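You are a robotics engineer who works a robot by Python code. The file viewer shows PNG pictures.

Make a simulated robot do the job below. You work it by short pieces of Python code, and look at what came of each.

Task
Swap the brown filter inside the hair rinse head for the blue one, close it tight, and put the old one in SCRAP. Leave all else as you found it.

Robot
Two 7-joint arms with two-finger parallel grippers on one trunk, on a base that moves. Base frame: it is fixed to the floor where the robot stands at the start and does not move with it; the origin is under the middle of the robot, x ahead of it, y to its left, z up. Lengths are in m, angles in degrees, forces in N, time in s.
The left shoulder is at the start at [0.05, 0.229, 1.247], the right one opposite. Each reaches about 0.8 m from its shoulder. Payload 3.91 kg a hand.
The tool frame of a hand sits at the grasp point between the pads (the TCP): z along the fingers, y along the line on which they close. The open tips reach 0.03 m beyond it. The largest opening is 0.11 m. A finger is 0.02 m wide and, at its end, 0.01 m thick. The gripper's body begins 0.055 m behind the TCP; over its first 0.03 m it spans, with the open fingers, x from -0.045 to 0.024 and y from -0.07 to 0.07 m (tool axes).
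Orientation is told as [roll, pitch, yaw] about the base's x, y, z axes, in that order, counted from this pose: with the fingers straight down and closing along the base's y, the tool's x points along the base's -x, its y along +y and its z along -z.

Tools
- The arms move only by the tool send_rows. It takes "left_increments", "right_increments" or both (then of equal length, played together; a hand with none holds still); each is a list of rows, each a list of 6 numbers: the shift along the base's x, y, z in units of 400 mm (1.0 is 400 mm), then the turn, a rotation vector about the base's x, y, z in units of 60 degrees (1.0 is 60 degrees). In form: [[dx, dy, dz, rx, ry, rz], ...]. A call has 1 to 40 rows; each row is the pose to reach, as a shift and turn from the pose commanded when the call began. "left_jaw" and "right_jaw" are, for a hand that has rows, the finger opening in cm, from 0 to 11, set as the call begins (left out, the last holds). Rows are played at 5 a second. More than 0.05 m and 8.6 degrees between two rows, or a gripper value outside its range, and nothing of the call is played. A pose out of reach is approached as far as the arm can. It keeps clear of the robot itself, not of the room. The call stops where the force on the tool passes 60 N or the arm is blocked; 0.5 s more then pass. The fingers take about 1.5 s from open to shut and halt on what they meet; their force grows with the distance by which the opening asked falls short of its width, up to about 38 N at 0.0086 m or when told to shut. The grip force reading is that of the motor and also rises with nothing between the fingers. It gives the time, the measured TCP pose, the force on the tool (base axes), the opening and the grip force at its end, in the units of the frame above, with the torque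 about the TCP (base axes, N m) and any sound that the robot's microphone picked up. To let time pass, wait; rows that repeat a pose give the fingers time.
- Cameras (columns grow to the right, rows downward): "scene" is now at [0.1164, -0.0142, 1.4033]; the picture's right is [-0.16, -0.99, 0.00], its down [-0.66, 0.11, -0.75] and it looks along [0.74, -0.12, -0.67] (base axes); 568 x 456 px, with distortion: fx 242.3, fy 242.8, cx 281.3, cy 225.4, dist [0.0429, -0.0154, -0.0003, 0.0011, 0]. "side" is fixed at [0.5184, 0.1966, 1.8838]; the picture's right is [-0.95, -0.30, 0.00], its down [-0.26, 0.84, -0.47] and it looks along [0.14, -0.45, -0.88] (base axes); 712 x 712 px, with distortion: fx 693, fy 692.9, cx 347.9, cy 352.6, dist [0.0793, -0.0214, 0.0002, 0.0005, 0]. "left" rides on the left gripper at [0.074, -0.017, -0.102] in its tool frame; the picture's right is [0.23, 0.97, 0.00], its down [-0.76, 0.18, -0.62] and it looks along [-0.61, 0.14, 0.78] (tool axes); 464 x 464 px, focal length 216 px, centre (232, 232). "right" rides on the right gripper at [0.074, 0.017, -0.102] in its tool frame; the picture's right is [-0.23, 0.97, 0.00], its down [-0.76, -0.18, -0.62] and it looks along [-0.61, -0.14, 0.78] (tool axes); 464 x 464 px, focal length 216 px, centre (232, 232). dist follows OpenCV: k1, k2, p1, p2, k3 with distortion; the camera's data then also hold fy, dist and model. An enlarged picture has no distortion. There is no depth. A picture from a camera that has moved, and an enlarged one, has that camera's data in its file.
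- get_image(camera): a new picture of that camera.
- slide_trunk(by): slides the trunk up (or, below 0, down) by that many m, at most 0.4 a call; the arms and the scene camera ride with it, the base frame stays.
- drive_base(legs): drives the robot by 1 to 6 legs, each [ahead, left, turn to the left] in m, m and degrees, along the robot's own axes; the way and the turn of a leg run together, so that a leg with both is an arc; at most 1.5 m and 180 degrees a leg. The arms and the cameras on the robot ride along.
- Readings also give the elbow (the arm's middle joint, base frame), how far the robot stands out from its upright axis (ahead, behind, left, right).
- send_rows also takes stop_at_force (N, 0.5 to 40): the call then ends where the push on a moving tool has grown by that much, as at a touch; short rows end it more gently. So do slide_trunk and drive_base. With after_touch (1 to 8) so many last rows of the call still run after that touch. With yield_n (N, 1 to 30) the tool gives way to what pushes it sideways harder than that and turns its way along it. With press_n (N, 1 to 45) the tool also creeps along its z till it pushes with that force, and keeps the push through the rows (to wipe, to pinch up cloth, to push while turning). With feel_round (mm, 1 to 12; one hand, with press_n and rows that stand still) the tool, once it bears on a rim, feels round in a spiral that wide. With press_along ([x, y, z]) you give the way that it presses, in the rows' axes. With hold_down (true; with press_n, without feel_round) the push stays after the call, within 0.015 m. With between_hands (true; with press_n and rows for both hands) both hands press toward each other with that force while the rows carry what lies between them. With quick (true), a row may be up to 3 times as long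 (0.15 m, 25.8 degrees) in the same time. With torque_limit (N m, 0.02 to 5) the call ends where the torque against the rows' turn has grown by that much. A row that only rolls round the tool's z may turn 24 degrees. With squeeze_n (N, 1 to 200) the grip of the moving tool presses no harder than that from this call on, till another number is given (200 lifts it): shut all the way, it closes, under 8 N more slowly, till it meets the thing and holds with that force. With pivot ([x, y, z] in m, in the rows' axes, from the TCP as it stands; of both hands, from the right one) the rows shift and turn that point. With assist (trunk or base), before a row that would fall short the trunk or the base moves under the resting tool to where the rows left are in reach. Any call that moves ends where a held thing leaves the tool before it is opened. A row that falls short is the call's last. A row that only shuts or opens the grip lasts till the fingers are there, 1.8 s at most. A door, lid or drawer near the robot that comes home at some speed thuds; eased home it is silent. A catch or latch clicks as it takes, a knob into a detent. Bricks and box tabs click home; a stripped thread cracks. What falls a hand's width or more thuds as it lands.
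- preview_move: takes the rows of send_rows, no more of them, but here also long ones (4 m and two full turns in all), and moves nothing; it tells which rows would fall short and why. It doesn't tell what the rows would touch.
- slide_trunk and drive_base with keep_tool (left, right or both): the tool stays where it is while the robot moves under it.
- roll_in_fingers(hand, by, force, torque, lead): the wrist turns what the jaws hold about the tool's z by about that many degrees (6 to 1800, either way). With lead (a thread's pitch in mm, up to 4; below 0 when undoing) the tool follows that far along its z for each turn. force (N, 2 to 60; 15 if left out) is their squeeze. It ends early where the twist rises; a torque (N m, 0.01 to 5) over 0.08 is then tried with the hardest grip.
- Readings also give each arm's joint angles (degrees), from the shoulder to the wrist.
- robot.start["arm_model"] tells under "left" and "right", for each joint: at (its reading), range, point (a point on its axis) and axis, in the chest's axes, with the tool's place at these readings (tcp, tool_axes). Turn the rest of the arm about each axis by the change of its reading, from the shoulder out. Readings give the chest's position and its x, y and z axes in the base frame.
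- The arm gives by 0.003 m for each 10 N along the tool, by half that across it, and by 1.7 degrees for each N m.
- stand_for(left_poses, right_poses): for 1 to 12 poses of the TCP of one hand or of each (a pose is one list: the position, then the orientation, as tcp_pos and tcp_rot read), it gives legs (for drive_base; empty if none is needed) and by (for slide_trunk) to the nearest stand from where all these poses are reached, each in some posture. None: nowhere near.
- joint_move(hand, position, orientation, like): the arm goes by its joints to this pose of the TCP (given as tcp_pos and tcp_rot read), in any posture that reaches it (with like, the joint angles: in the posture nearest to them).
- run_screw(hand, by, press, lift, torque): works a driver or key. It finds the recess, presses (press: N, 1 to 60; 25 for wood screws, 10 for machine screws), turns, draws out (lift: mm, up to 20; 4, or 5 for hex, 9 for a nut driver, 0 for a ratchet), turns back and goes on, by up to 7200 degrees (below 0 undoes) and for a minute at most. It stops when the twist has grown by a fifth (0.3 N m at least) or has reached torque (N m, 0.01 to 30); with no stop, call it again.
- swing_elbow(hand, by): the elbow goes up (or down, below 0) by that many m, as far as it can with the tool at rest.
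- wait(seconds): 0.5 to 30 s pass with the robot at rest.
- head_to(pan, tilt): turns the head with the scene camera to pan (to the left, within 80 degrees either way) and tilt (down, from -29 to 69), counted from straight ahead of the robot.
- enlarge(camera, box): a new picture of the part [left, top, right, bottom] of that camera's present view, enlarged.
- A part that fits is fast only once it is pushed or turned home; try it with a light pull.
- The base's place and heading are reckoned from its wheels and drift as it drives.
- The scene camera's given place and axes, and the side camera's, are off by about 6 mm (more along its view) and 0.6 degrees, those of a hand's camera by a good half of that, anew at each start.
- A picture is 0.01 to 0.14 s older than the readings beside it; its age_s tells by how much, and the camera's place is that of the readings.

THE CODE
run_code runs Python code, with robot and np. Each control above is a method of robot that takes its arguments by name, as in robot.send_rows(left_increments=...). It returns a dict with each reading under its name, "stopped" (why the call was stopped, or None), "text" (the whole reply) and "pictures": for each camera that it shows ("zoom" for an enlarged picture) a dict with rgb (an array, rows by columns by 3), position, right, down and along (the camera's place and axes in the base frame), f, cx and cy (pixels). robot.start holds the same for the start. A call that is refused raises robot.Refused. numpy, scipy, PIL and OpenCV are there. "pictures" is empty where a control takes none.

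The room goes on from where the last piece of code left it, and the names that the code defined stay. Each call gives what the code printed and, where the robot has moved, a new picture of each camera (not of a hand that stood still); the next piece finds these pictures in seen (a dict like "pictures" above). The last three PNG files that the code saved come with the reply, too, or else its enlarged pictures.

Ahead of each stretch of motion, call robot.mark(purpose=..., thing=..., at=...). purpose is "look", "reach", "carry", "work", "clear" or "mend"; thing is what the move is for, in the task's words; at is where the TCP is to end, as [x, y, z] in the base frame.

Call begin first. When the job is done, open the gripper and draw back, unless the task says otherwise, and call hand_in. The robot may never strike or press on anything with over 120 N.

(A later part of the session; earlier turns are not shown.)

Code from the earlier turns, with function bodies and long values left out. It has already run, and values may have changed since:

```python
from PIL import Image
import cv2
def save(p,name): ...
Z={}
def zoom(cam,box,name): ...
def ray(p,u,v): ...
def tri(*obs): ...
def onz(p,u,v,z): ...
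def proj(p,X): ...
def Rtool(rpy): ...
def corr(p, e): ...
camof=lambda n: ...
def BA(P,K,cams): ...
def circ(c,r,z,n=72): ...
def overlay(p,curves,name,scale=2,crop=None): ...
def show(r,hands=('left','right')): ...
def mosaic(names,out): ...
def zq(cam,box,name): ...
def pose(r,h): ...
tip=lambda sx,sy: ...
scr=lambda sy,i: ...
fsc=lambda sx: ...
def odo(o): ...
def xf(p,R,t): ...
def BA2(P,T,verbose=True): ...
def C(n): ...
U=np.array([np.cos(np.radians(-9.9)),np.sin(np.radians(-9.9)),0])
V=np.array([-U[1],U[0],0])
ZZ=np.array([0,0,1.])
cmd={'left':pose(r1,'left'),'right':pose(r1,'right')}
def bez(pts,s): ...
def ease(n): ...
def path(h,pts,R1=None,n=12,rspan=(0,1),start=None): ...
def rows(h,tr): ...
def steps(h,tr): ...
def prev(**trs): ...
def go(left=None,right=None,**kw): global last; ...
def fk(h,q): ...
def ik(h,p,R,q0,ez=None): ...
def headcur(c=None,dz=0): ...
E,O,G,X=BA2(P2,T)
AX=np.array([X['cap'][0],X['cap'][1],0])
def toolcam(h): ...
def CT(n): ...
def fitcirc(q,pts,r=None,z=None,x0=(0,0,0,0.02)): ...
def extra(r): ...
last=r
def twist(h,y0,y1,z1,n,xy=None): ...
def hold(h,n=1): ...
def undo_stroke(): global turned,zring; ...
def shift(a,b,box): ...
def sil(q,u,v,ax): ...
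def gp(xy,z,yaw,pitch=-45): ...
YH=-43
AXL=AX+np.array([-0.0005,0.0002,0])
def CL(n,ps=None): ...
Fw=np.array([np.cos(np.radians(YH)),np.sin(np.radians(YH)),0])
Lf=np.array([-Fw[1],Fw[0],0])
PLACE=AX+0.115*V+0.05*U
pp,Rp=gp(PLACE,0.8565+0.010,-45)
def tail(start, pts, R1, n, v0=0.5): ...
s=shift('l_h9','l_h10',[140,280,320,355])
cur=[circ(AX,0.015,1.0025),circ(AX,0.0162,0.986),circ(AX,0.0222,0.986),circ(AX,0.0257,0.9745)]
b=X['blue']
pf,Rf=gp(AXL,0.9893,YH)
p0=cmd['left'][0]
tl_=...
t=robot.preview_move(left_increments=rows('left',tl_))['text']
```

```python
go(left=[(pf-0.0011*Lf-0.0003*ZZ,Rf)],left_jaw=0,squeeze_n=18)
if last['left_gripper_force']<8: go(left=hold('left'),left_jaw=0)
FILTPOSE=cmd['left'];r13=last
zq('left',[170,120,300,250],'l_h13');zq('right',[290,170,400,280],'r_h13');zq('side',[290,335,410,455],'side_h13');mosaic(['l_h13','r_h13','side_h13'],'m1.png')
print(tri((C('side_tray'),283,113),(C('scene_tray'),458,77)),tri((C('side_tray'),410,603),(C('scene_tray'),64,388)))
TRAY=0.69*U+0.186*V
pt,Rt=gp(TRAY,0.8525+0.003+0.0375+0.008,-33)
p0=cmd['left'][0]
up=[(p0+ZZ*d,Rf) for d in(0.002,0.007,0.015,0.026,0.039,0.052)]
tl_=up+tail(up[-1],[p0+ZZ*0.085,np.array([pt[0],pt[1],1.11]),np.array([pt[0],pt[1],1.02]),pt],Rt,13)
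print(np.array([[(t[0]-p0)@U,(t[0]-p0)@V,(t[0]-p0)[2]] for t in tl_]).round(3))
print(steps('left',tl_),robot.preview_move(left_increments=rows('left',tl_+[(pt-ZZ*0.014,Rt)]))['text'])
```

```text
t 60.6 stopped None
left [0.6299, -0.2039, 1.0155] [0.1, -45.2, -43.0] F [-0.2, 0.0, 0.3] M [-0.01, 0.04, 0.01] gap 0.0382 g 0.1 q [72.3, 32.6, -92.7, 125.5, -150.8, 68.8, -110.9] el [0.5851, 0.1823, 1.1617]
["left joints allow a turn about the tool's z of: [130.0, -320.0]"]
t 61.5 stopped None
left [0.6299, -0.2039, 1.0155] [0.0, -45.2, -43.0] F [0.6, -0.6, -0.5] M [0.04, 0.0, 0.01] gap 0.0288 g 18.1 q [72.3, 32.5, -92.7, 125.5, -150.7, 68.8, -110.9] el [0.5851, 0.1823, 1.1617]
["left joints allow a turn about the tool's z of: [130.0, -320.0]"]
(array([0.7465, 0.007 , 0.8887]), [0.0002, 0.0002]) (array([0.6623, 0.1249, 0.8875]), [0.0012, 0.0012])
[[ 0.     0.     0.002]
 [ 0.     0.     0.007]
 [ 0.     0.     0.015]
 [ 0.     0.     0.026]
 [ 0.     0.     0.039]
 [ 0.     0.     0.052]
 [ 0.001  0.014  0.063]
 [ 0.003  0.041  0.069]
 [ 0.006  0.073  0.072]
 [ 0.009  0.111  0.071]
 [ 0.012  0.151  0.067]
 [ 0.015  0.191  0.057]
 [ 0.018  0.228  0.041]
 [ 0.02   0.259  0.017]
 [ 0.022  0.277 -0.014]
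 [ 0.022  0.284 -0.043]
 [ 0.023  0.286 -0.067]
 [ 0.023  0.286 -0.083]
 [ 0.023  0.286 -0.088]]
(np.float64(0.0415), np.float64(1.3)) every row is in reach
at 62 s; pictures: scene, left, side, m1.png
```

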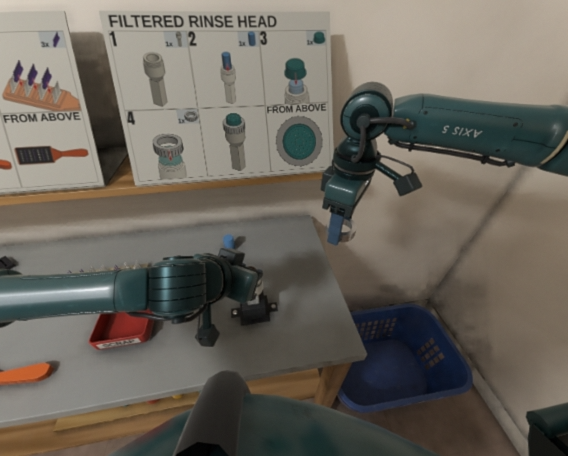

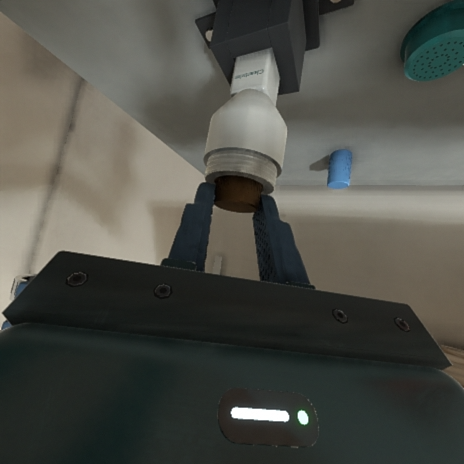

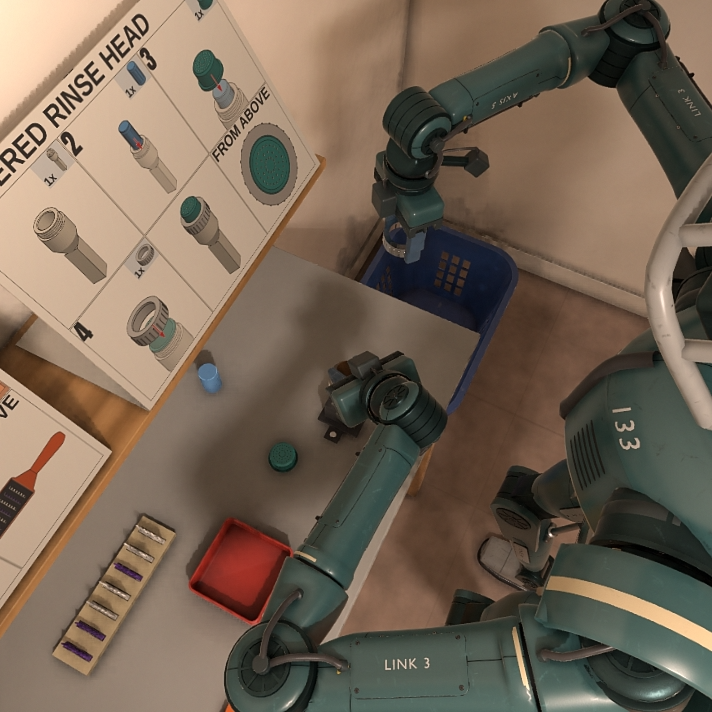

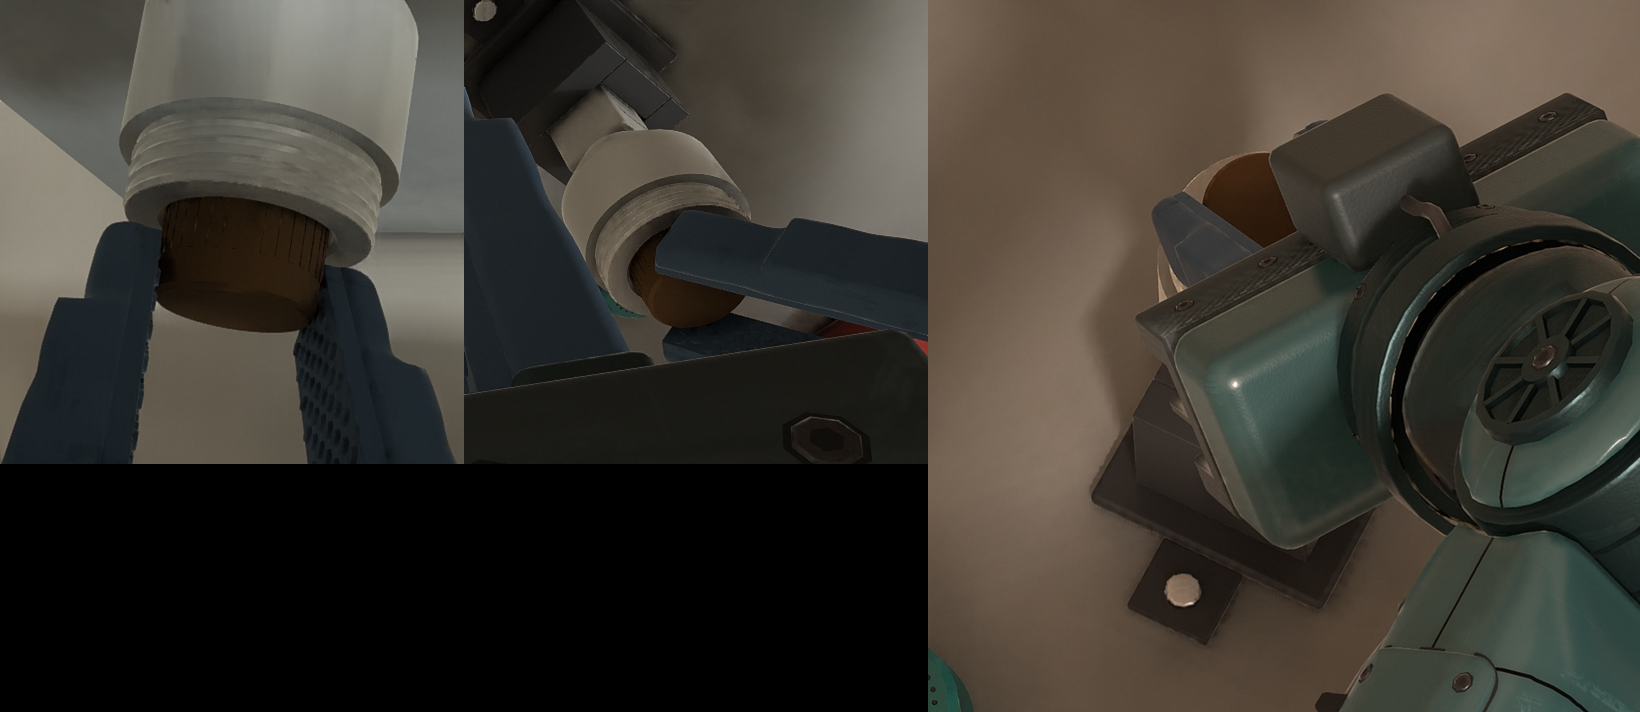

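```python
robot.mark(purpose='carry',thing='brown filter (to SCRAP)',at=list(map(float,pt-ZZ*0.008)))
go(left=path('left',[FILTPOSE[0]+ZZ*0.039],n=7));r14=last
zq('left',[180,80,320,220],'l_h14');zq('right',[290,170,400,280],'r_h14');zq('scene',[212,250,292,314],'scene_h14');zq('side',[290,315,410,435],'side_h14');mosaic(['l_h14','r_h14','scene_h14'],'m1.png')
```

```text
t 63.3 stopped None
left [0.6305, -0.2037, 1.0545] [0.1, -45.2, -43.0] F [-0.1, 0.1, -0.7] M [0.01, 0.04, -0.02] gap 0.0283 g 18.3 q [76.9, 32.6, -89.2, 127.5, -143.7, 71.7, -112.0] el [0.5901, 0.1818, 1.1826]
["left joints allow a turn about the tool's z of: [130.0, -330.0]"]
at 63 s; pictures: scene, left, side, m1.png
```

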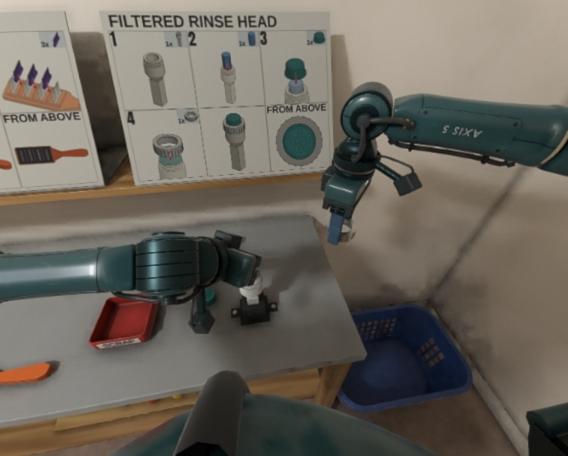

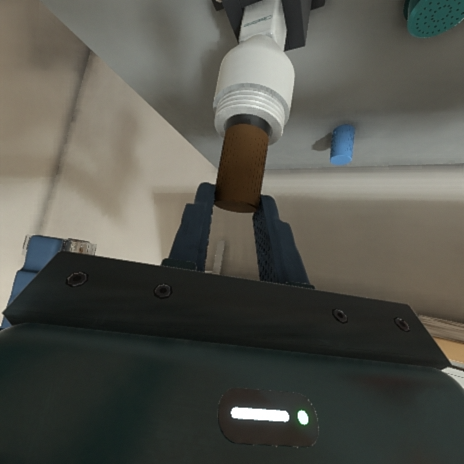

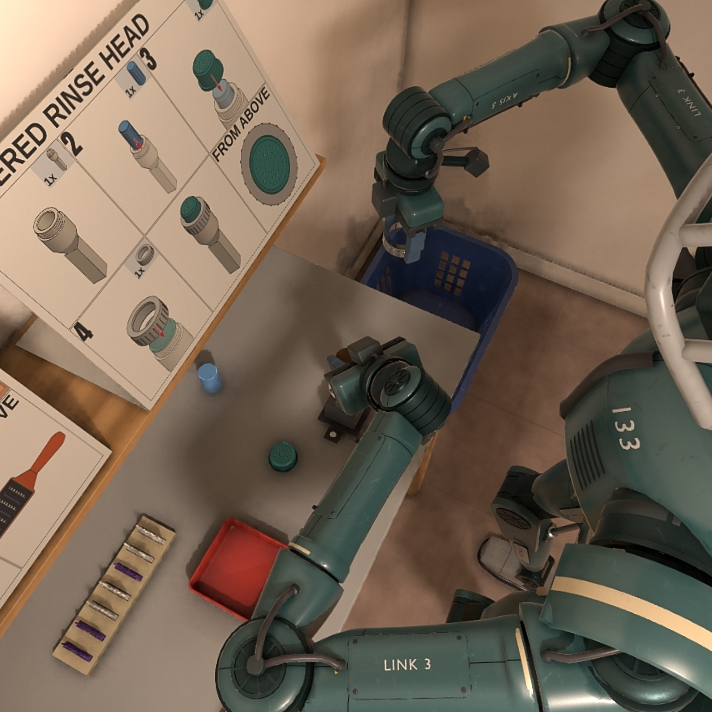

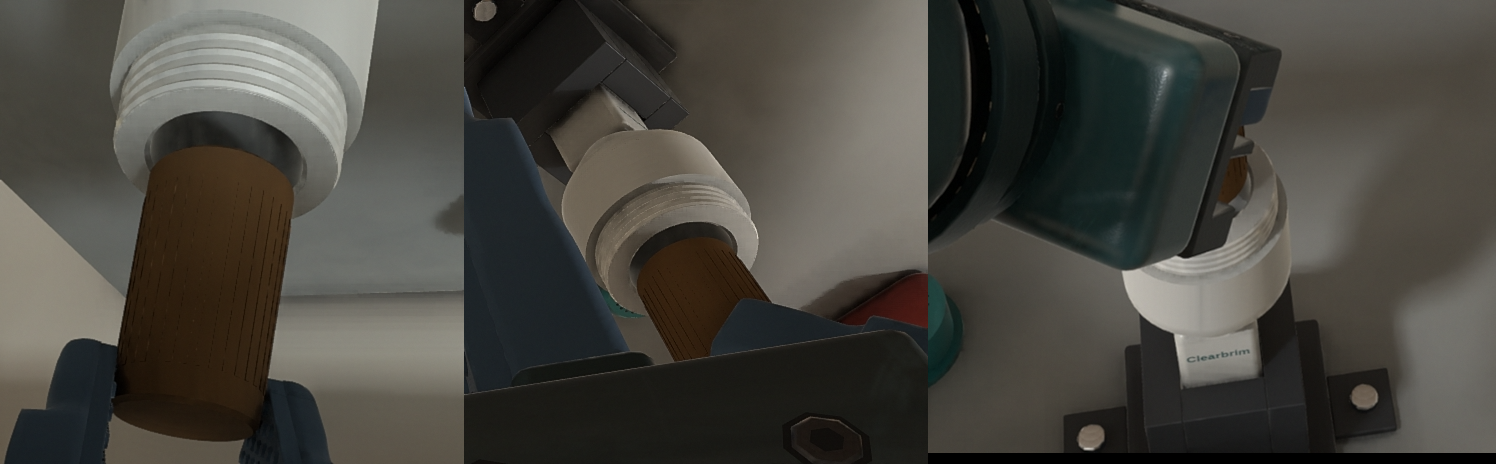

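```python
p0=cmd['left'][0]
tl_=path('left',[p0+ZZ*0.04,np.array([pt[0],pt[1],1.10]),np.array([pt[0],pt[1],1.02]),pt],Rt,n=14,rspan=(.05,.85))
t=robot.preview_move(left_increments=rows('left',tl_))['text'];print(steps('left',tl_),t)
if 'every row' in t:
    go(left=tl_)
    zq('left',[180,80,320,220],'l_h15a')
    r=go(left=[(pt-ZZ*d,Rt) for d in(0.003,0.0055,0.007,0.0085,0.010,0.0115,0.013,0.0145)],stop_at_force=2.5)
    zq('left',[180,80,320,220],'l_h15');zq('side',[290,335,410,455],'side_h15');mosaic(['l_h15a','l_h15'],'m1.png');save(Z['side_h15'],'a.png')
```

```text
(np.float64(0.0411), np.float64(1.3)) every row is in reach
t 66.6 stopped None
left [0.7013, 0.0747, 0.9278] [0.0, -45.2, -32.9] F [0.9, 0.7, 0.1] M [0.0, 0.0, 0.0] gap 0.0283 g 17.3 q [60.6, 76.8, -95.6, 118.1, -153.9, 26.9, -125.4] el [0.4297, 0.3587, 1.2039]
["left joints allow a turn about the tool's z of: [60.0, -360.0]"]
t 68.1 stopped stopped in row 5 (left hand): the force on the tool changed by as much as was asked; the commanded pose now lies on the row's line, as far along as the tool got
left [0.7007, 0.0742, 0.9195] [-0.1, -45.2, -33.0] F [-0.4, -0.6, -0.3] M [-0.02, -0.02, 0.0] gap 0.0283 g 17.4 q [59.2, 76.3, -95.3, 117.3, -156.0, 26.4, -124.0] el [0.4292, 0.3565, 1.197]
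["left joints allow a turn about the tool's z of: [60.0, -360.0]", "stopped in row 5 (left hand): the force on the tool changed by as much as was asked; the commanded pose now lies on the row's line, as far along as the tool got"]
at 68 s; pictures: scene, left, side, m1.png, a.png
```

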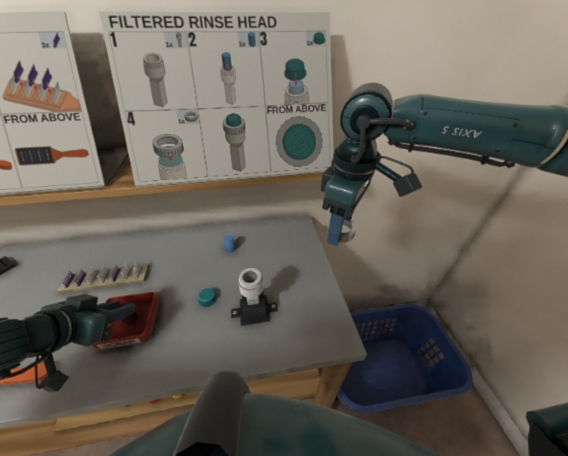

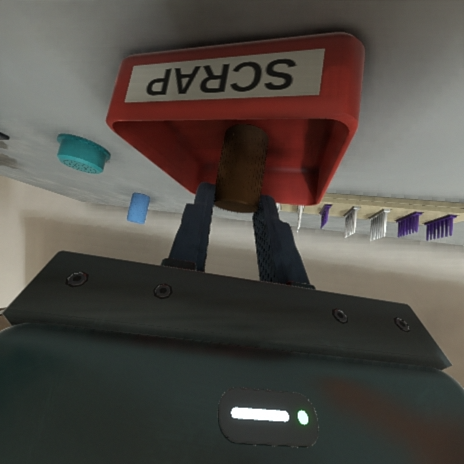

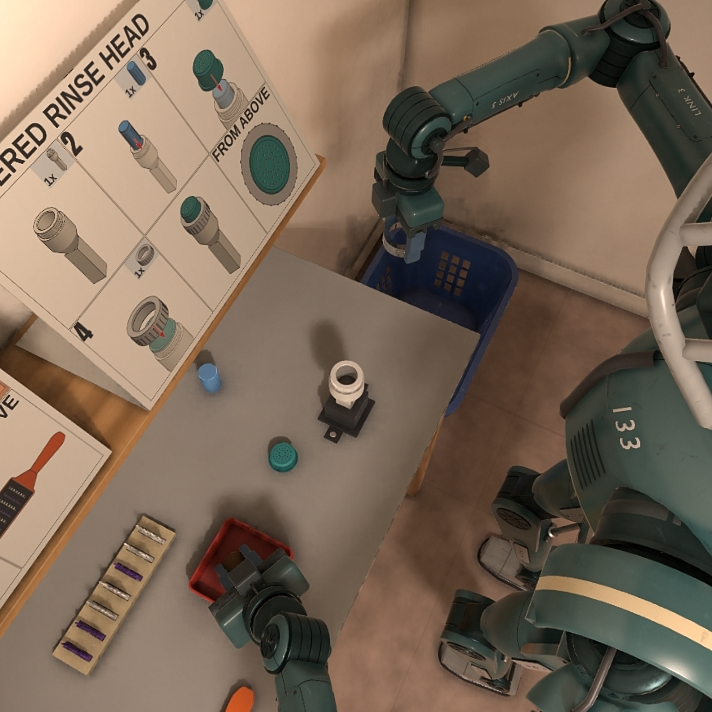

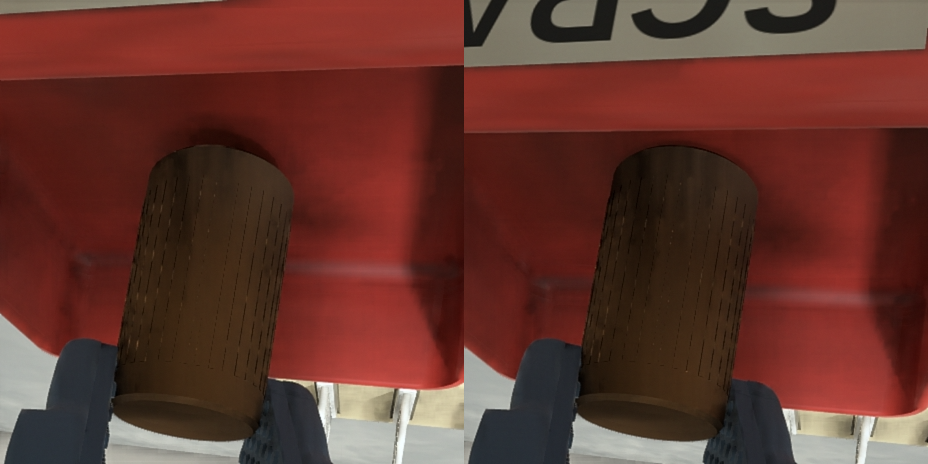

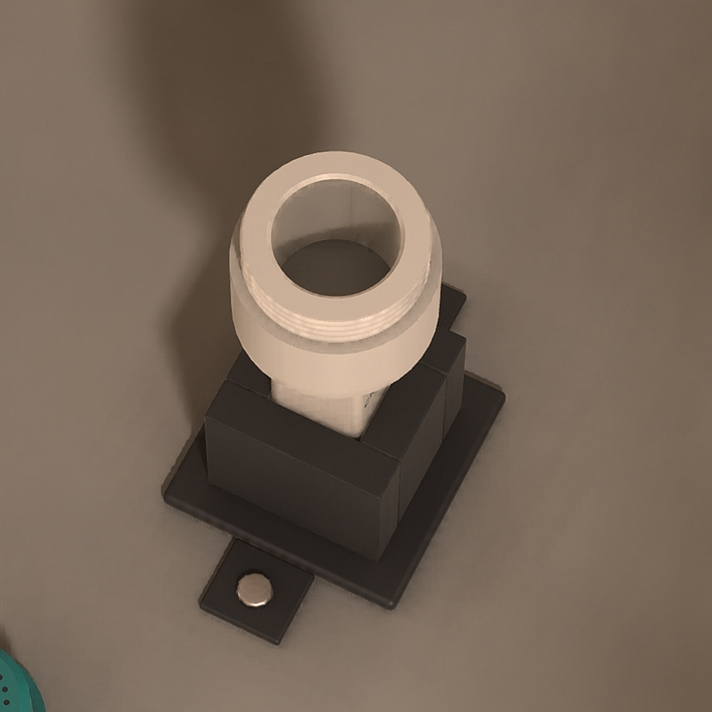

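```python
cmd['left']=(np.array([pt[0],pt[1],0.9198]),Rt)
YB=-32
Fb=np.array([np.cos(np.radians(YB)),np.sin(np.radians(YB)),0]);Lb=np.array([-Fb[1],Fb[0],0])
pb,Rb=gp(X['blue']+(AXL-AX)-0.0011*Lf,0.8892,YB)
p0=cmd['left'][0]
tl_=path('left',[p0+ZZ*0.05,p0+ZZ*0.07,pb-0.13*Fb+0.04*ZZ,pb-0.06*Fb+0.012*ZZ,pb],Rb,n=13)
print(np.array([[t[0]@U,t[0]@V,t[0][2],(t[0]-p0)@Lb,(t[0]-pb)@Fb,(t[0]-pb)@Lb] for t in tl_]).round(3))
t=robot.preview_move(left_increments=rows('left',tl_))['text'];print(steps('left',tl_),t)
if 'every row' in t:
    robot.mark(purpose='clear',thing='brown filter',at=list(map(float,p0)))
    go(left=hold('left'),left_jaw=5.0)
    zq('left',[180,80,320,220],'l_h16')
    robot.mark(purpose='reach',thing='blue filter',at=list(map(float,pb)))
    go(left=tl_)
    zq('left',[180,80,320,220],'l_h17');zq('side',[150,320,270,440],'side_b17');mosaic(['l_h14','l_h16','l_h17'],'m1.png');save(Z['side_b17'],'a.png')
```

```text
[[ 0.678  0.191  0.926 -0.    -0.264  0.141]
 [ 0.678  0.19   0.942 -0.001 -0.263  0.14 ]
 [ 0.685  0.176  0.96  -0.012 -0.252  0.129]
 [ 0.698  0.148  0.966 -0.032 -0.229  0.109]
 [ 0.714  0.117  0.965 -0.055 -0.202  0.086]
 [ 0.734  0.084  0.96  -0.078 -0.171  0.063]
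 [ 0.756  0.052  0.953 -0.1   -0.139  0.042]
 [ 0.78   0.023  0.944 -0.118 -0.106  0.024]
 [ 0.805 -0.001  0.935 -0.131 -0.074  0.011]
 [ 0.829 -0.019  0.927 -0.138 -0.045  0.003]
 [ 0.85  -0.031  0.921 -0.141 -0.021  0.   ]
 [ 0.864 -0.037  0.917 -0.141 -0.006  0.   ]
 [ 0.869 -0.039  0.916 -0.141  0.     0.   ]]
(np.float64(0.0395), np.float64(0.1)) every row is in reach
t 68.7 stopped None
left [0.7007, 0.0743, 0.9194] [0.1, -45.1, -33.0] F [0.4, 0.6, -0.2] M [-0.01, 0.0, 0.0] gap 0.0505 g 0.1 q [59.2, 76.3, -95.3, 117.3, -155.9, 26.4, -124.0] el [0.4292, 0.3565, 1.197]
["left joints allow a turn about the tool's z of: [60.0, -360.0]"]
t 71.5 stopped None
left [0.8498, -0.1873, 0.9155] [-0.1, -44.9, -31.9] F [0.4, -0.3, -0.7] M [-0.02, 0.0, 0.01] gap 0.0505 g 0.1 q [68.0, 22.4, -91.8, 72.3, -141.4, 39.1, -128.9] el [0.5878, 0.1339, 1.1342]
["left joints allow a turn about the tool's z of: [100.0, -340.0]"]
at 72 s; pictures: scene, left, side, m1.png, a.png
```

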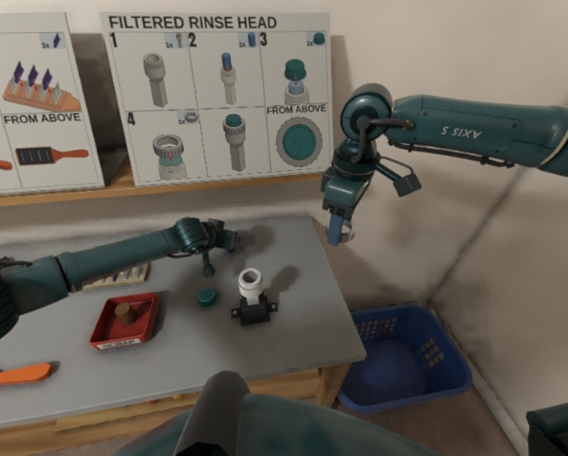

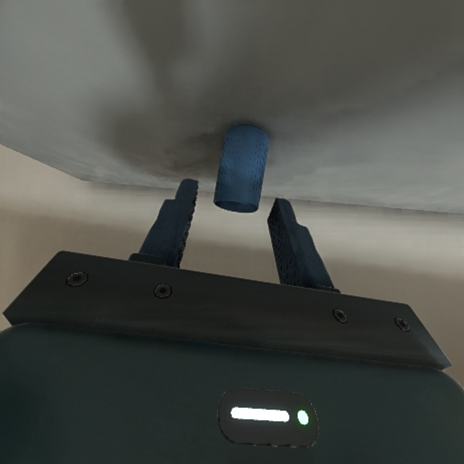

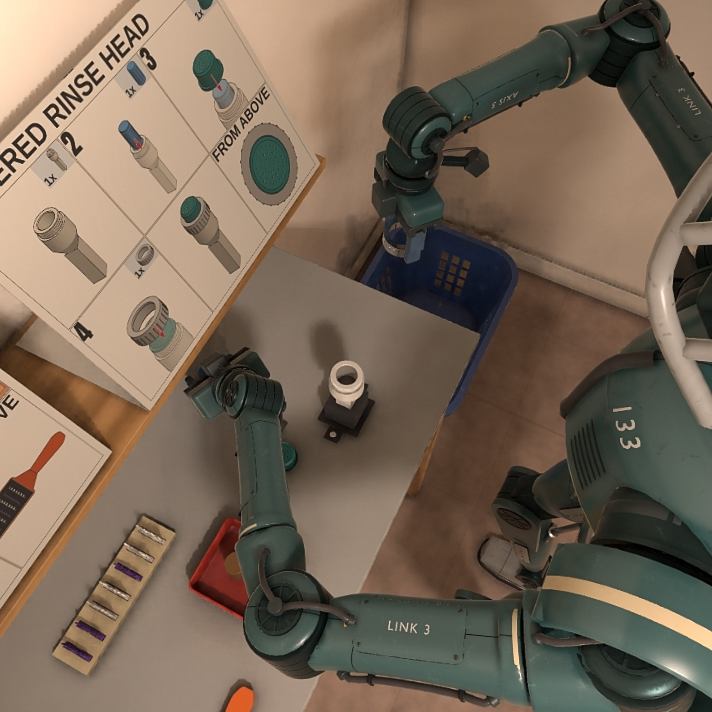

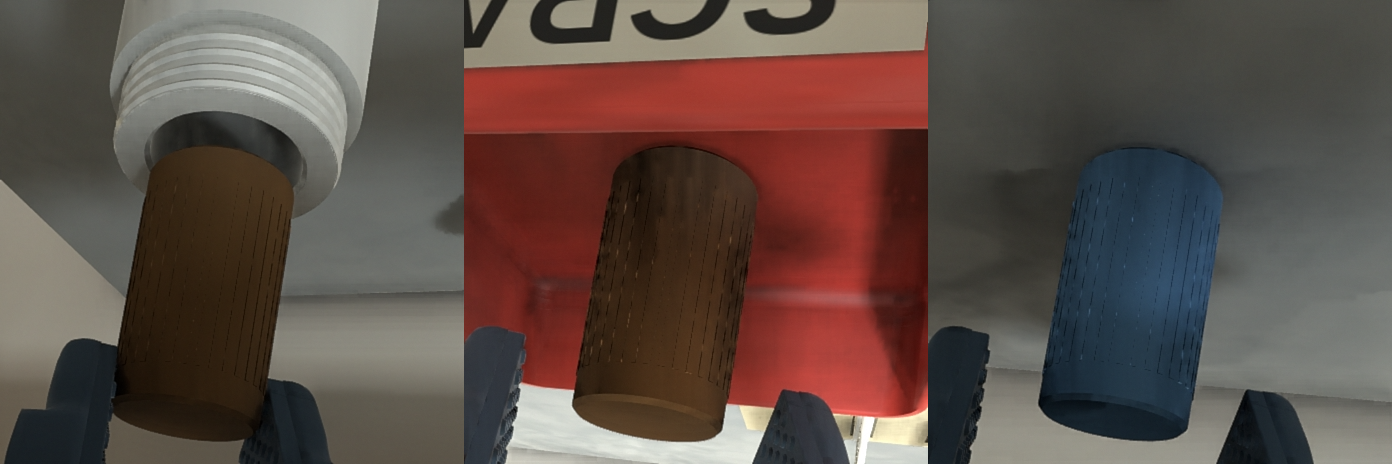

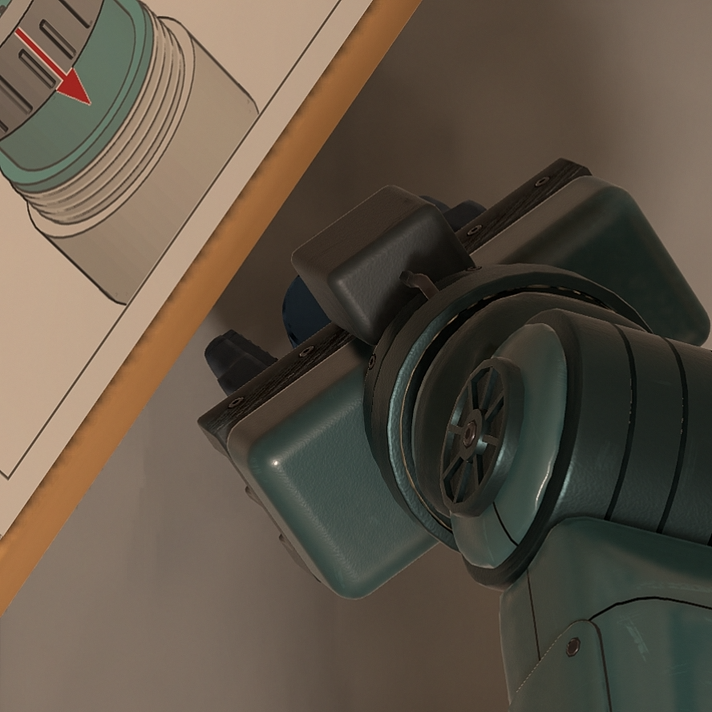

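```python
go(left=hold('left'),left_jaw=0,squeeze_n=18)
zq('left',[180,80,320,220],'l_h18');mosaic(['l_h14','l_h18'],'m1.png')
pe=FILTPOSE[0]+ZZ*0.041
uvz=lambda u,v,z:u*U+v*V+z*ZZ
tl_=path('left',[pb+ZZ*0.035,uvz(0.76,0.02,0.91),uvz(0.73,0.02,1.06),pe+ZZ*0.06,pe+ZZ*0.04,pe],Rf,n=14,rspan=(.3,.85))
HP=np.array([[x,y,z] for x in(-.045,.024) for y in np.linspace(-.075,.075,7) for z in(-.055,-.11)]+[[x,y,z] for x in(-.085,) for y in(-.025,.025) for z in(-.08,-.13)]+[[x,y,z] for x in(.06,.11) for y in(-.04,0) for z in(-.09,-.13)]+[[.01,y,.03] for y in(-.03,.03)]+[[0.0096+0.0265+a,b_,0.0283+0.0265-a] for a,b_ in[(.0106,0),(-.0106,0),(0,.015),(0,-.015)]]+[[-.05,y,-.19] for y in(-.05,.05)]+[[-.035,0,-.225]])
for p,R in tl_:
    W=HP@R.T+p;du=np.maximum(0.817-W@U,0);dz=np.maximum(1.113-W[:,2],0)
    dr=np.maximum(np.linalg.norm(W[:,:2]-AX[:2],axis=1)-0.026,0);dh=np.maximum(W[:,2]-0.986,0)
    print(np.round([p@U,p@V,p[2]],3),'shelf',np.hypot(du,dz).min().round(3),'head',np.hypot(dr,dh).min().round(3))
print(steps('left',tl_),robot.preview_move(left_increments=rows('left',tl_))['text'])
```

```text
t 73.4 stopped None
left [0.8498, -0.1872, 0.9156] [-0.1, -44.9, -31.9] F [-0.5, 0.0, -0.6] M [0.05, 0.01, 0.0] gap 0.0283 g 18.5 q [68.0, 22.4, -91.8, 72.3, -141.5, 39.1, -128.9] el [0.5878, 0.1339, 1.1342]
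["left joints allow a turn about the tool's z of: [100.0, -340.0]"]
[ 0.868 -0.038  0.921] shelf 0.031 head 0.063
[ 0.859 -0.034  0.929] shelf 0.032 head 0.057
[ 0.841 -0.026  0.937] shelf 0.024 head 0.047
[ 0.819 -0.018  0.948] shelf 0.022 head 0.042
[ 0.793 -0.013  0.965] shelf 0.033 head 0.035
[ 0.768 -0.013  0.987] shelf 0.037 head 0.03
[ 0.743 -0.019  1.011] shelf 0.057 head 0.049
[ 0.72  -0.029  1.036] shelf 0.068 head 0.044
[ 0.7   -0.044  1.058] shelf 0.085 head 0.027
[ 0.682 -0.062  1.076] shelf 0.101 head 0.026
[ 0.666 -0.081  1.085] shelf 0.116 head 0.035
[ 0.656 -0.094  1.075] shelf 0.126 head 0.025
[ 0.655 -0.095  1.062] shelf 0.127 head 0.011
[ 0.655 -0.095  1.057] shelf 0.127 head 0.007
(np.float64(0.0352), np.float64(2.1)) every row is in reach
at 73 s; pictures: scene, left, side, m1.png
```

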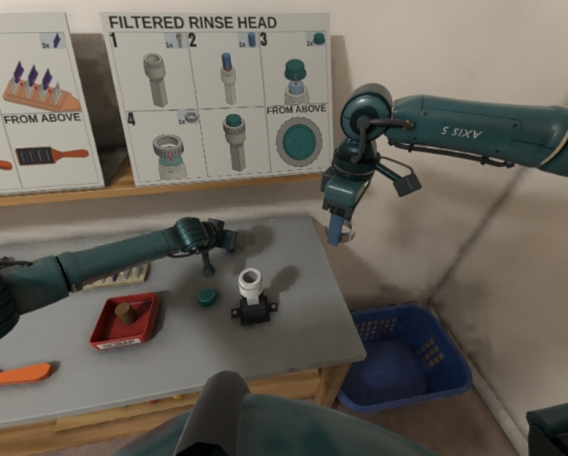

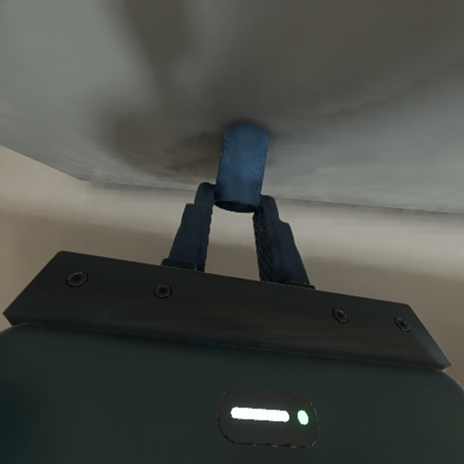

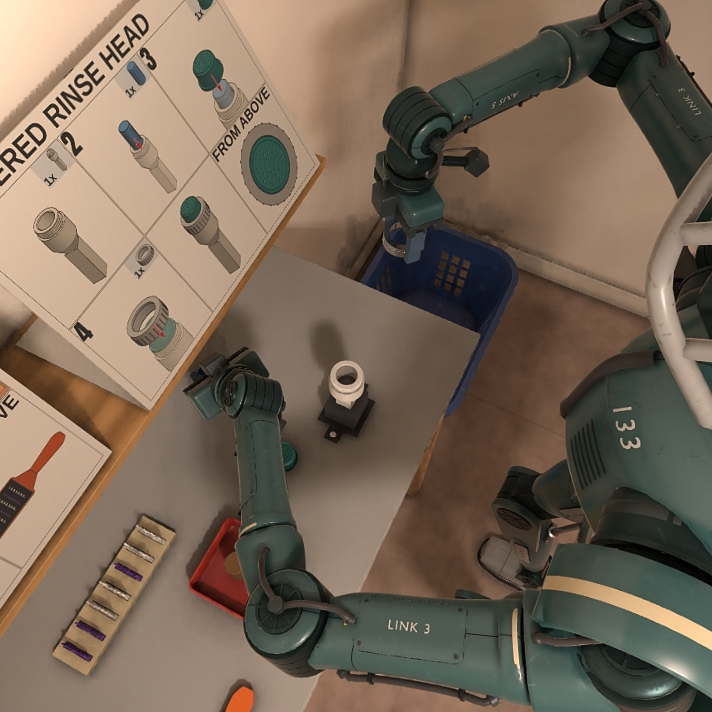

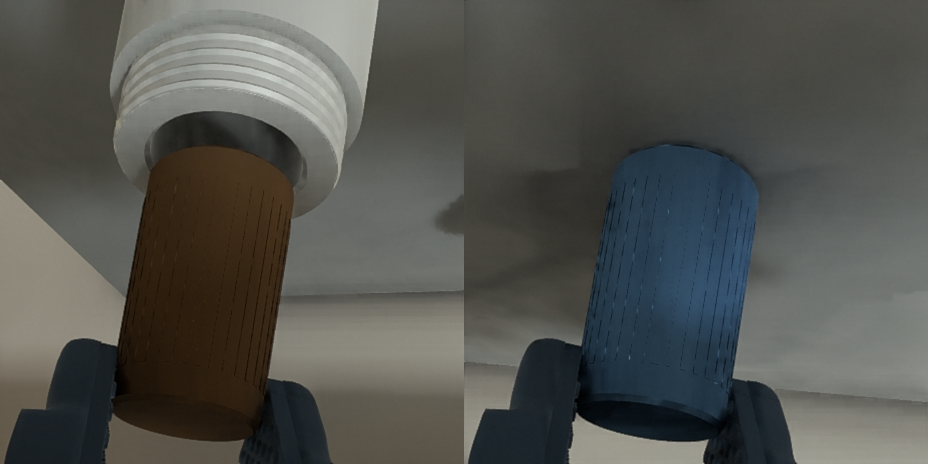

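```python
pe=FILTPOSE[0]+ZZ*0.040
tl_=path('left',[pb+ZZ*0.03,uvz(0.75,0.04,0.885),uvz(0.72,0.035,1.06),pe+ZZ*0.06,pe+ZZ*0.04,pe],Rf,n=14,rspan=(.3,.85))
for p,R in tl_:
    W=HP@R.T+p;du=np.maximum(0.817-W@U,0);dz=np.maximum(1.113-W[:,2],0)
    dr=np.maximum(np.linalg.norm(W[:,:2]-AX[:2],axis=1)-0.026,0);dh=np.maximum(W[:,2]-0.986,0)
    dc=np.hypot(np.maximum(np.linalg.norm(W[:,:2]-PLACE[:2],axis=1)-0.023,0),np.maximum(W[:,2]-0.874,0))
    print(np.round([p@U,p@V,p[2]],3),'shelf',np.hypot(du,dz).min().round(3),'head',np.hypot(dr,dh).min().round(3),'cap',dc.min().round(3))
t=robot.preview_move(left_increments=rows('left',tl_))['text'];print(steps('left',tl_),t)
if 'every row' in t:
    robot.mark(purpose='carry',thing='blue filter (into the rinse head)',at=list(map(float,FILTPOSE[0])))
    go(left=tl_)
    zq('left',[180,80,320,220],'l_h19');zq('right',[290,170,400,280],'r_h19');mosaic(['l_h14','l_h19'],'m1.png');mosaic(['r_h14','r_h19'],'m2.png')
    print('body in left cam',shift('l_h14','l_h19',[100,15,370,110]),'finger in right cam',shift('r_h14','r_h19',[290,285,440,335]),'body in right cam',shift('r_h14','r_h19',[90,120,300,215]))
```

```text
[ 0.868 -0.038  0.92 ] shelf 0.032 head 0.063 cap 0.032
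[ 0.857 -0.031  0.926] shelf 0.035 head 0.056 cap 0.037
[ 0.838 -0.021  0.93 ] shelf 0.031 head 0.046 cap 0.042
[ 0.815 -0.011  0.939] shelf 0.031 head 0.041 cap 0.056
[ 0.788 -0.004  0.955] shelf 0.044 head 0.038 cap 0.051
[ 0.761 -0.003  0.978] shelf 0.046 head 0.031 cap 0.045
[ 0.737 -0.009  1.004] shelf 0.066 head 0.047 cap 0.066
[ 0.715 -0.021  1.03 ] shelf 0.074 head 0.043 cap 0.093
[ 0.695 -0.038  1.054] shelf 0.09 head 0.029 cap 0.118
[ 0.679 -0.057  1.073] shelf 0.104 head 0.023 cap 0.142
[ 0.665 -0.078  1.084] shelf 0.117 head 0.033 cap 0.161
[ 0.656 -0.093  1.075] shelf 0.126 head 0.024 cap 0.162
[ 0.655 -0.095  1.061] shelf 0.127 head 0.011 cap 0.151
[ 0.655 -0.095  1.056] shelf 0.127 head 0.006 cap 0.147
(np.float64(0.0364), np.float64(2.1)) every row is in reach
t 76.5 stopped None
left [0.6283, -0.205, 1.0565] [-0.2, -45.1, -43.0] F [0.5, -0.7, -0.4] M [0.0, -0.04, 0.01] gap 0.0283 g 18.3 q [76.0, 32.5, -88.3, 127.6, -143.8, 72.1, -112.6] el [0.5901, 0.1844, 1.1806]
["left joints allow a turn about the tool's z of: [130.0, -330.0]"]
body in left cam (6, -14, 0.973) finger in right cam (1, 0, 0.92) body in right cam (0, 0, 0.981)
at 77 s; pictures: scene, left, side, m1.png, m2.png
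```

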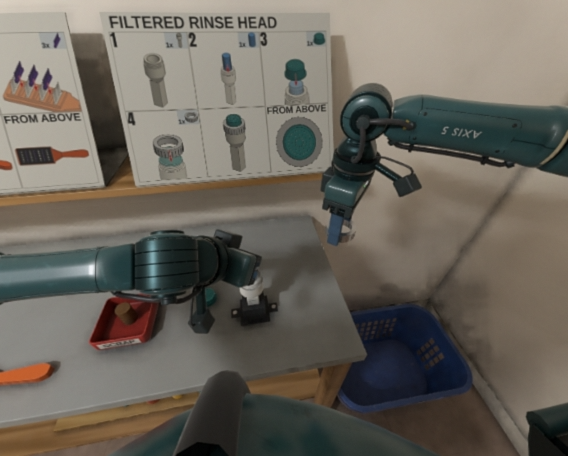

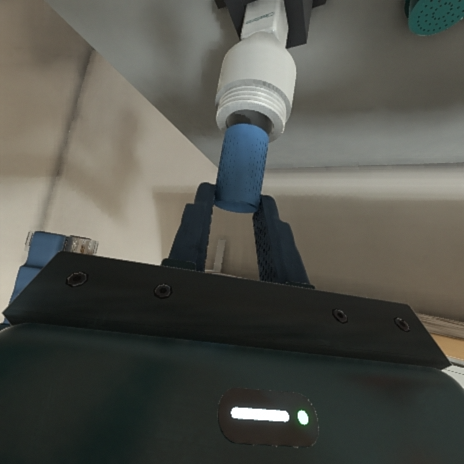

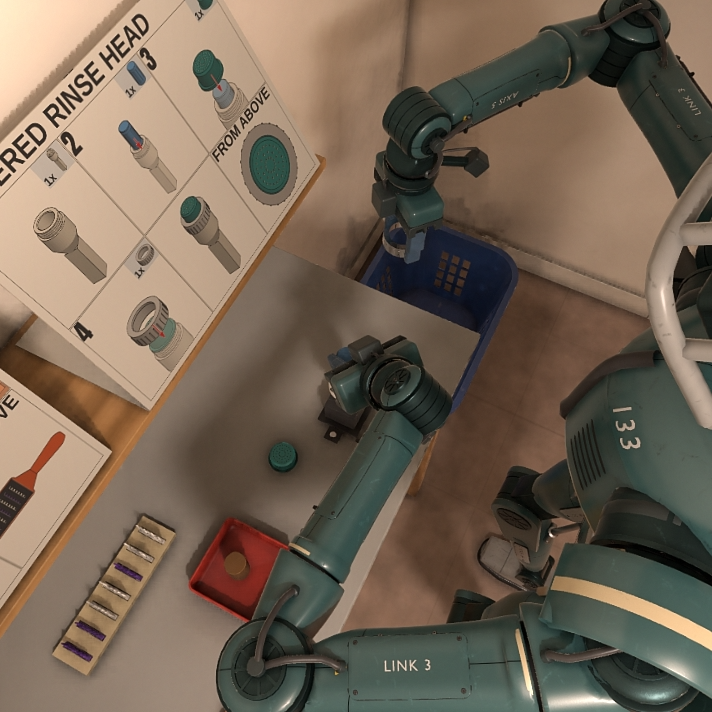

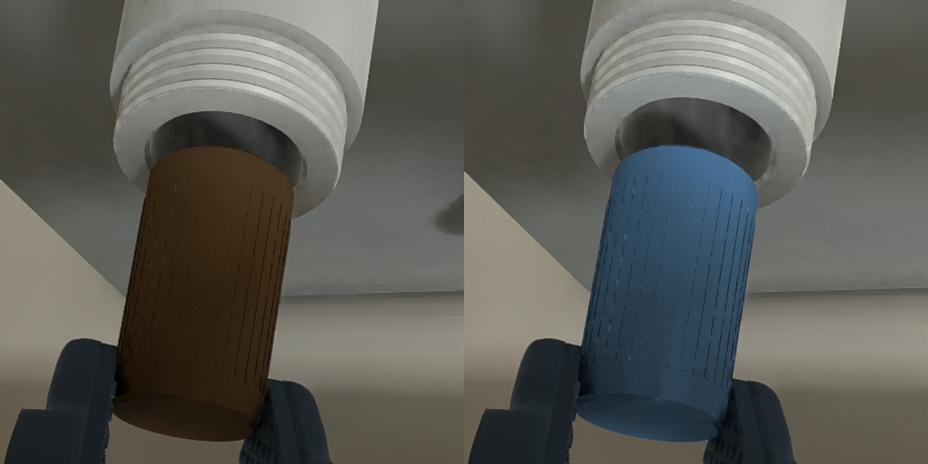

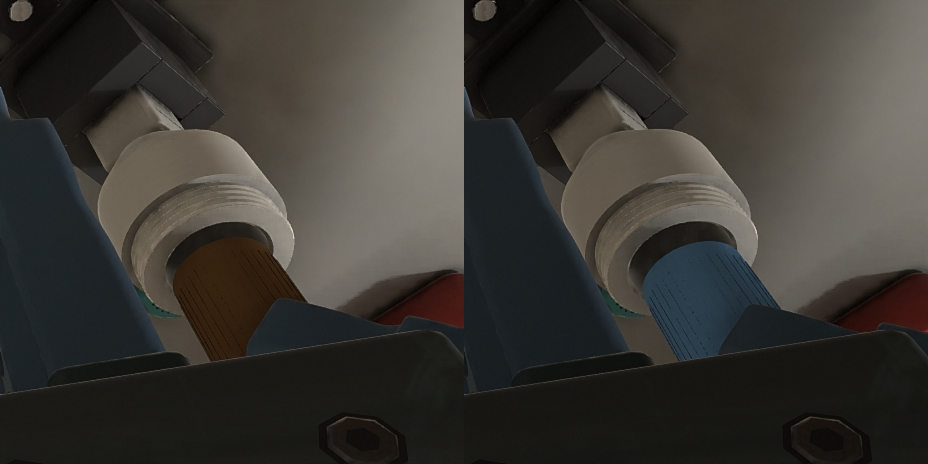

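```python
def edges(n,kind,rowsr):
    im=cv2.GaussianBlur(np.asarray(Z[n]['rgb']).astype(np.float32),(0,0),0.7);s=im.sum(2)+5
    m=((im[...,2]-im[...,0])/s>0.10) if kind=='b' else ((im[...,0]-im[...,2])/s>0.27)
    out=[]
    for v,u0 in rowsr:
        a=b=u0
        while m[v,a-1]:a-=1
        while m[v,b+1] and b<460:b+=1
        out.append((v,a-.5,b+.5))
    return out
def lat(q,e):
    return [(round((sil(q,a,v,AX)[0]+sil(q,b,v,AX)[0])*500,2),round((sil(q,b,v,AX)[0]-sil(q,a,v,AX)[0])*1000,1)) for v,a,b in e]
rr=[(272,225),(280,230),(288,235),(296,240)]
print('right brown',lat(C('r_h14'),edges('r_h14','r',rr)));print('right blue',lat(C('r_h14'),edges('r_h19','b',rr)))
o,d=ray(C('r_h14'),222,260);print('view dir',d)
def big(n,box,s=5):
    im=np.asarray(Z[n]['rgb']).astype(np.uint8)[box[1]:box[3],box[0]:box[2]];return cv2.resize(im,None,fx=s,fy=s,interpolation=cv2.INTER_CUBIC)
Image.fromarray(big('r_h19',[120,180,320,340])).save('a.png');Image.fromarray(big('l_h19',[110,60,360,260],4)).save('b.png')
rl=[(200,215),(240,210),(280,205),(320,200)]
print('left blue',lat(CL('l_h19'),edges('l_h19','b',rl)))
```

```text
right brown [(-0.3, 26.0), (-1.35, 27.9), (-1.95, 29.1), (-2.1, 29.6)]
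right blue [(1.15, 25.3), (-0.05, 27.3), (-0.75, 28.9), (-1.2, 29.8)]
view dir [ 0.28876017  0.66177455 -0.69186126]
left blue [(-1.45, 29.5), (-1.35, 29.9), (-1.35, 29.9), (-1.3, 29.4)]
at 77 s; pictures: a.png, b.png
```

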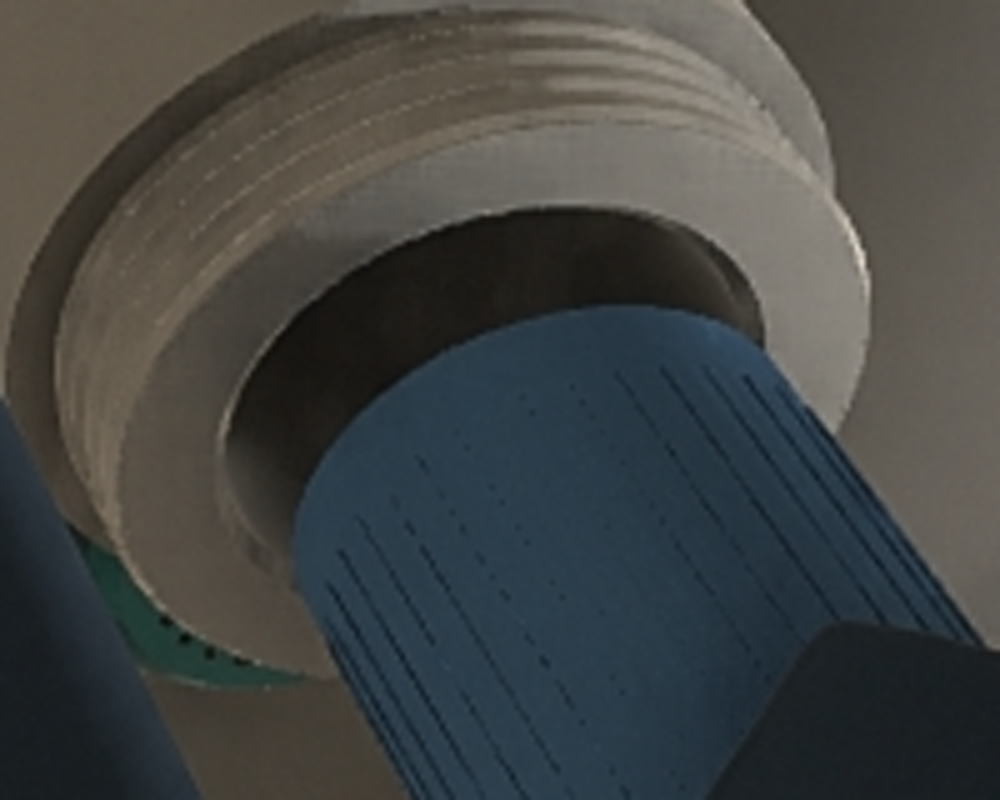

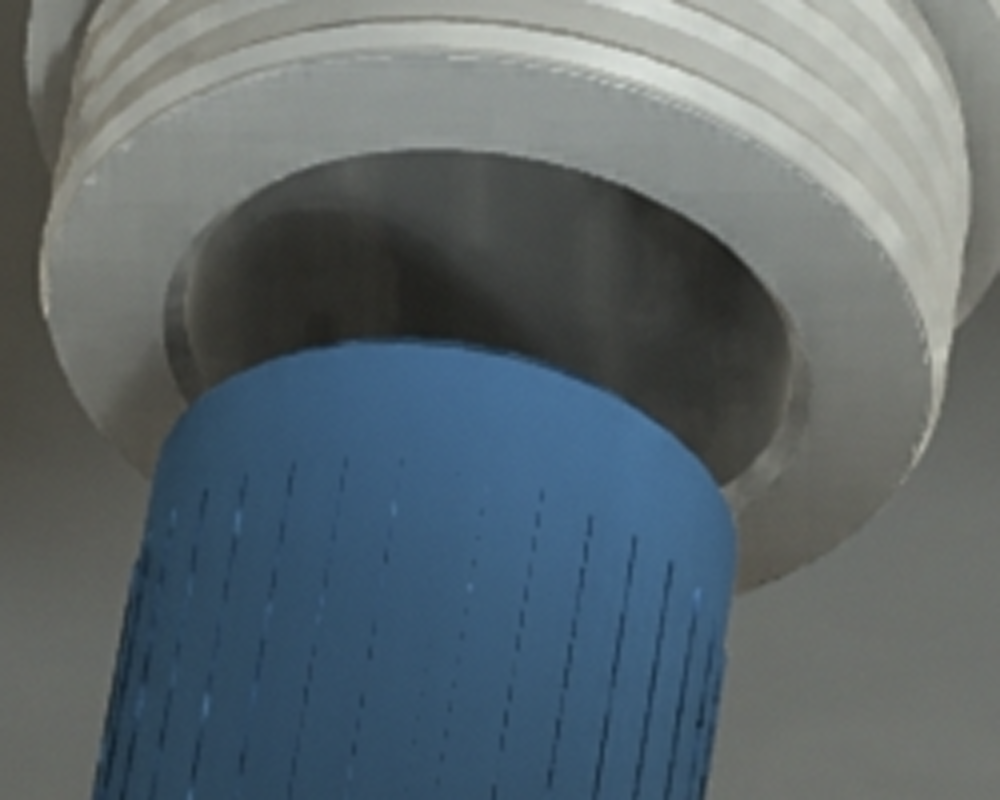

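```python
cvr=lambda P_:(np.array(P_,float)+.5)/5-.5+[120,180];cvl=lambda P_:(np.array(P_,float)+.5)/4-.5+[110,60]
qR=C('r_h14');qL=CL('l_h19')
bR=fitcirc(qR,cvr([(216,455),(250,368),(330,288),(440,228),(570,206),(690,228),(750,280),(767,330),(240,545)]),z=0.986,x0=(.64,-.214,0,.0165))
bL=fitcirc(qL,cvl([(163,325),(190,247),(290,174),(440,148),(600,178),(740,258),(811,385),(785,465),(178,385)]),z=0.9845,x0=(.64,-.214,0,.0165))
print(bR,bL)
sR=[sil(qR,u,v,bR[0]) for u,v in cvr([(310,605),(395,775),(785,378),(940,585)])];sL=[sil(qL,u,v,bL[0]) for u,v in cvl([(149,500),(100,755),(735,560),(708,760)])]
print(sR,sL)
def nrm(q,u,v):
    d=ray(q,u,v)[1][:2];d/=np.linalg.norm(d);return np.array([-d[1],d[0]])
A=np.array([nrm(qR,222,260),nrm(qL,225,180)]);off=np.linalg.solve(A,[(sR[0][0]+sR[2][0])/2,(sL[0][0]+sL[2][0])/2])
print('filter - bore',off,off@Fw[:2],off@Lf[:2])
```

```text
(array([ 0.6412, -0.2158, -0.    ,  0.0167]), np.float64(0.17)) (array([ 0.6395, -0.2149,  0.    ,  0.0164]), np.float64(0.1))
[(-0.0147, 0.9944), (-0.0152, 1.0097), (0.0151, 0.9952), (0.0153, 1.0144)] [(-0.0155, 0.995), (-0.0156, 1.0087), (0.014, 0.9928), (0.0141, 1.0035)]
filter - bore [-0.00047306 -0.00058406] 5.235368623672168e-05 -0.0007497815192327018
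at 77 s; pictures: none, as the robot has not moved
```

```python
p0=cmd['left'][0]+0.0007*Lf
ds=(0.002,0.005,0.008,0.012,0.017,0.022,0.027,0.032,0.036,0.039,0.041,0.0425,0.044,0.0455)
r=go(left=[(p0-ZZ*d,Rf) for d in ds],stop_at_force=5)
INSXY=p0.copy()
zq('left',[170,120,300,250],'l_h20');zq('right',[290,170,400,280],'r_h20');mosaic(['l_h13','l_h20'],'m1.png');mosaic(['r_h13','r_h20'],'m2.png')
```

```text
t 80.0 stopped stopped in row 14 (left hand): the force on the tool changed by as much as was asked; the commanded pose now lies on the row's line, as far along as the tool got
left [0.6307, -0.2041, 1.0153] [-0.2, -45.1, -43.0] F [-0.5, -1.8, 0.1] M [-0.02, 0.0, -0.03] gap 0.0283 g 18.2 q [71.3, 32.8, -91.8, 125.3, -150.8, 68.6, -111.8] el [0.5793, 0.1845, 1.1593]
["left joints allow a turn about the tool's z of: [130.0, -320.0]", "stopped in row 14 (left hand): the force on the tool changed by as much as was asked; the commanded pose now lies on the row's line, as far along as the tool got"]
at 80 s; pictures: scene, left, side, m1.png, m2.png
```

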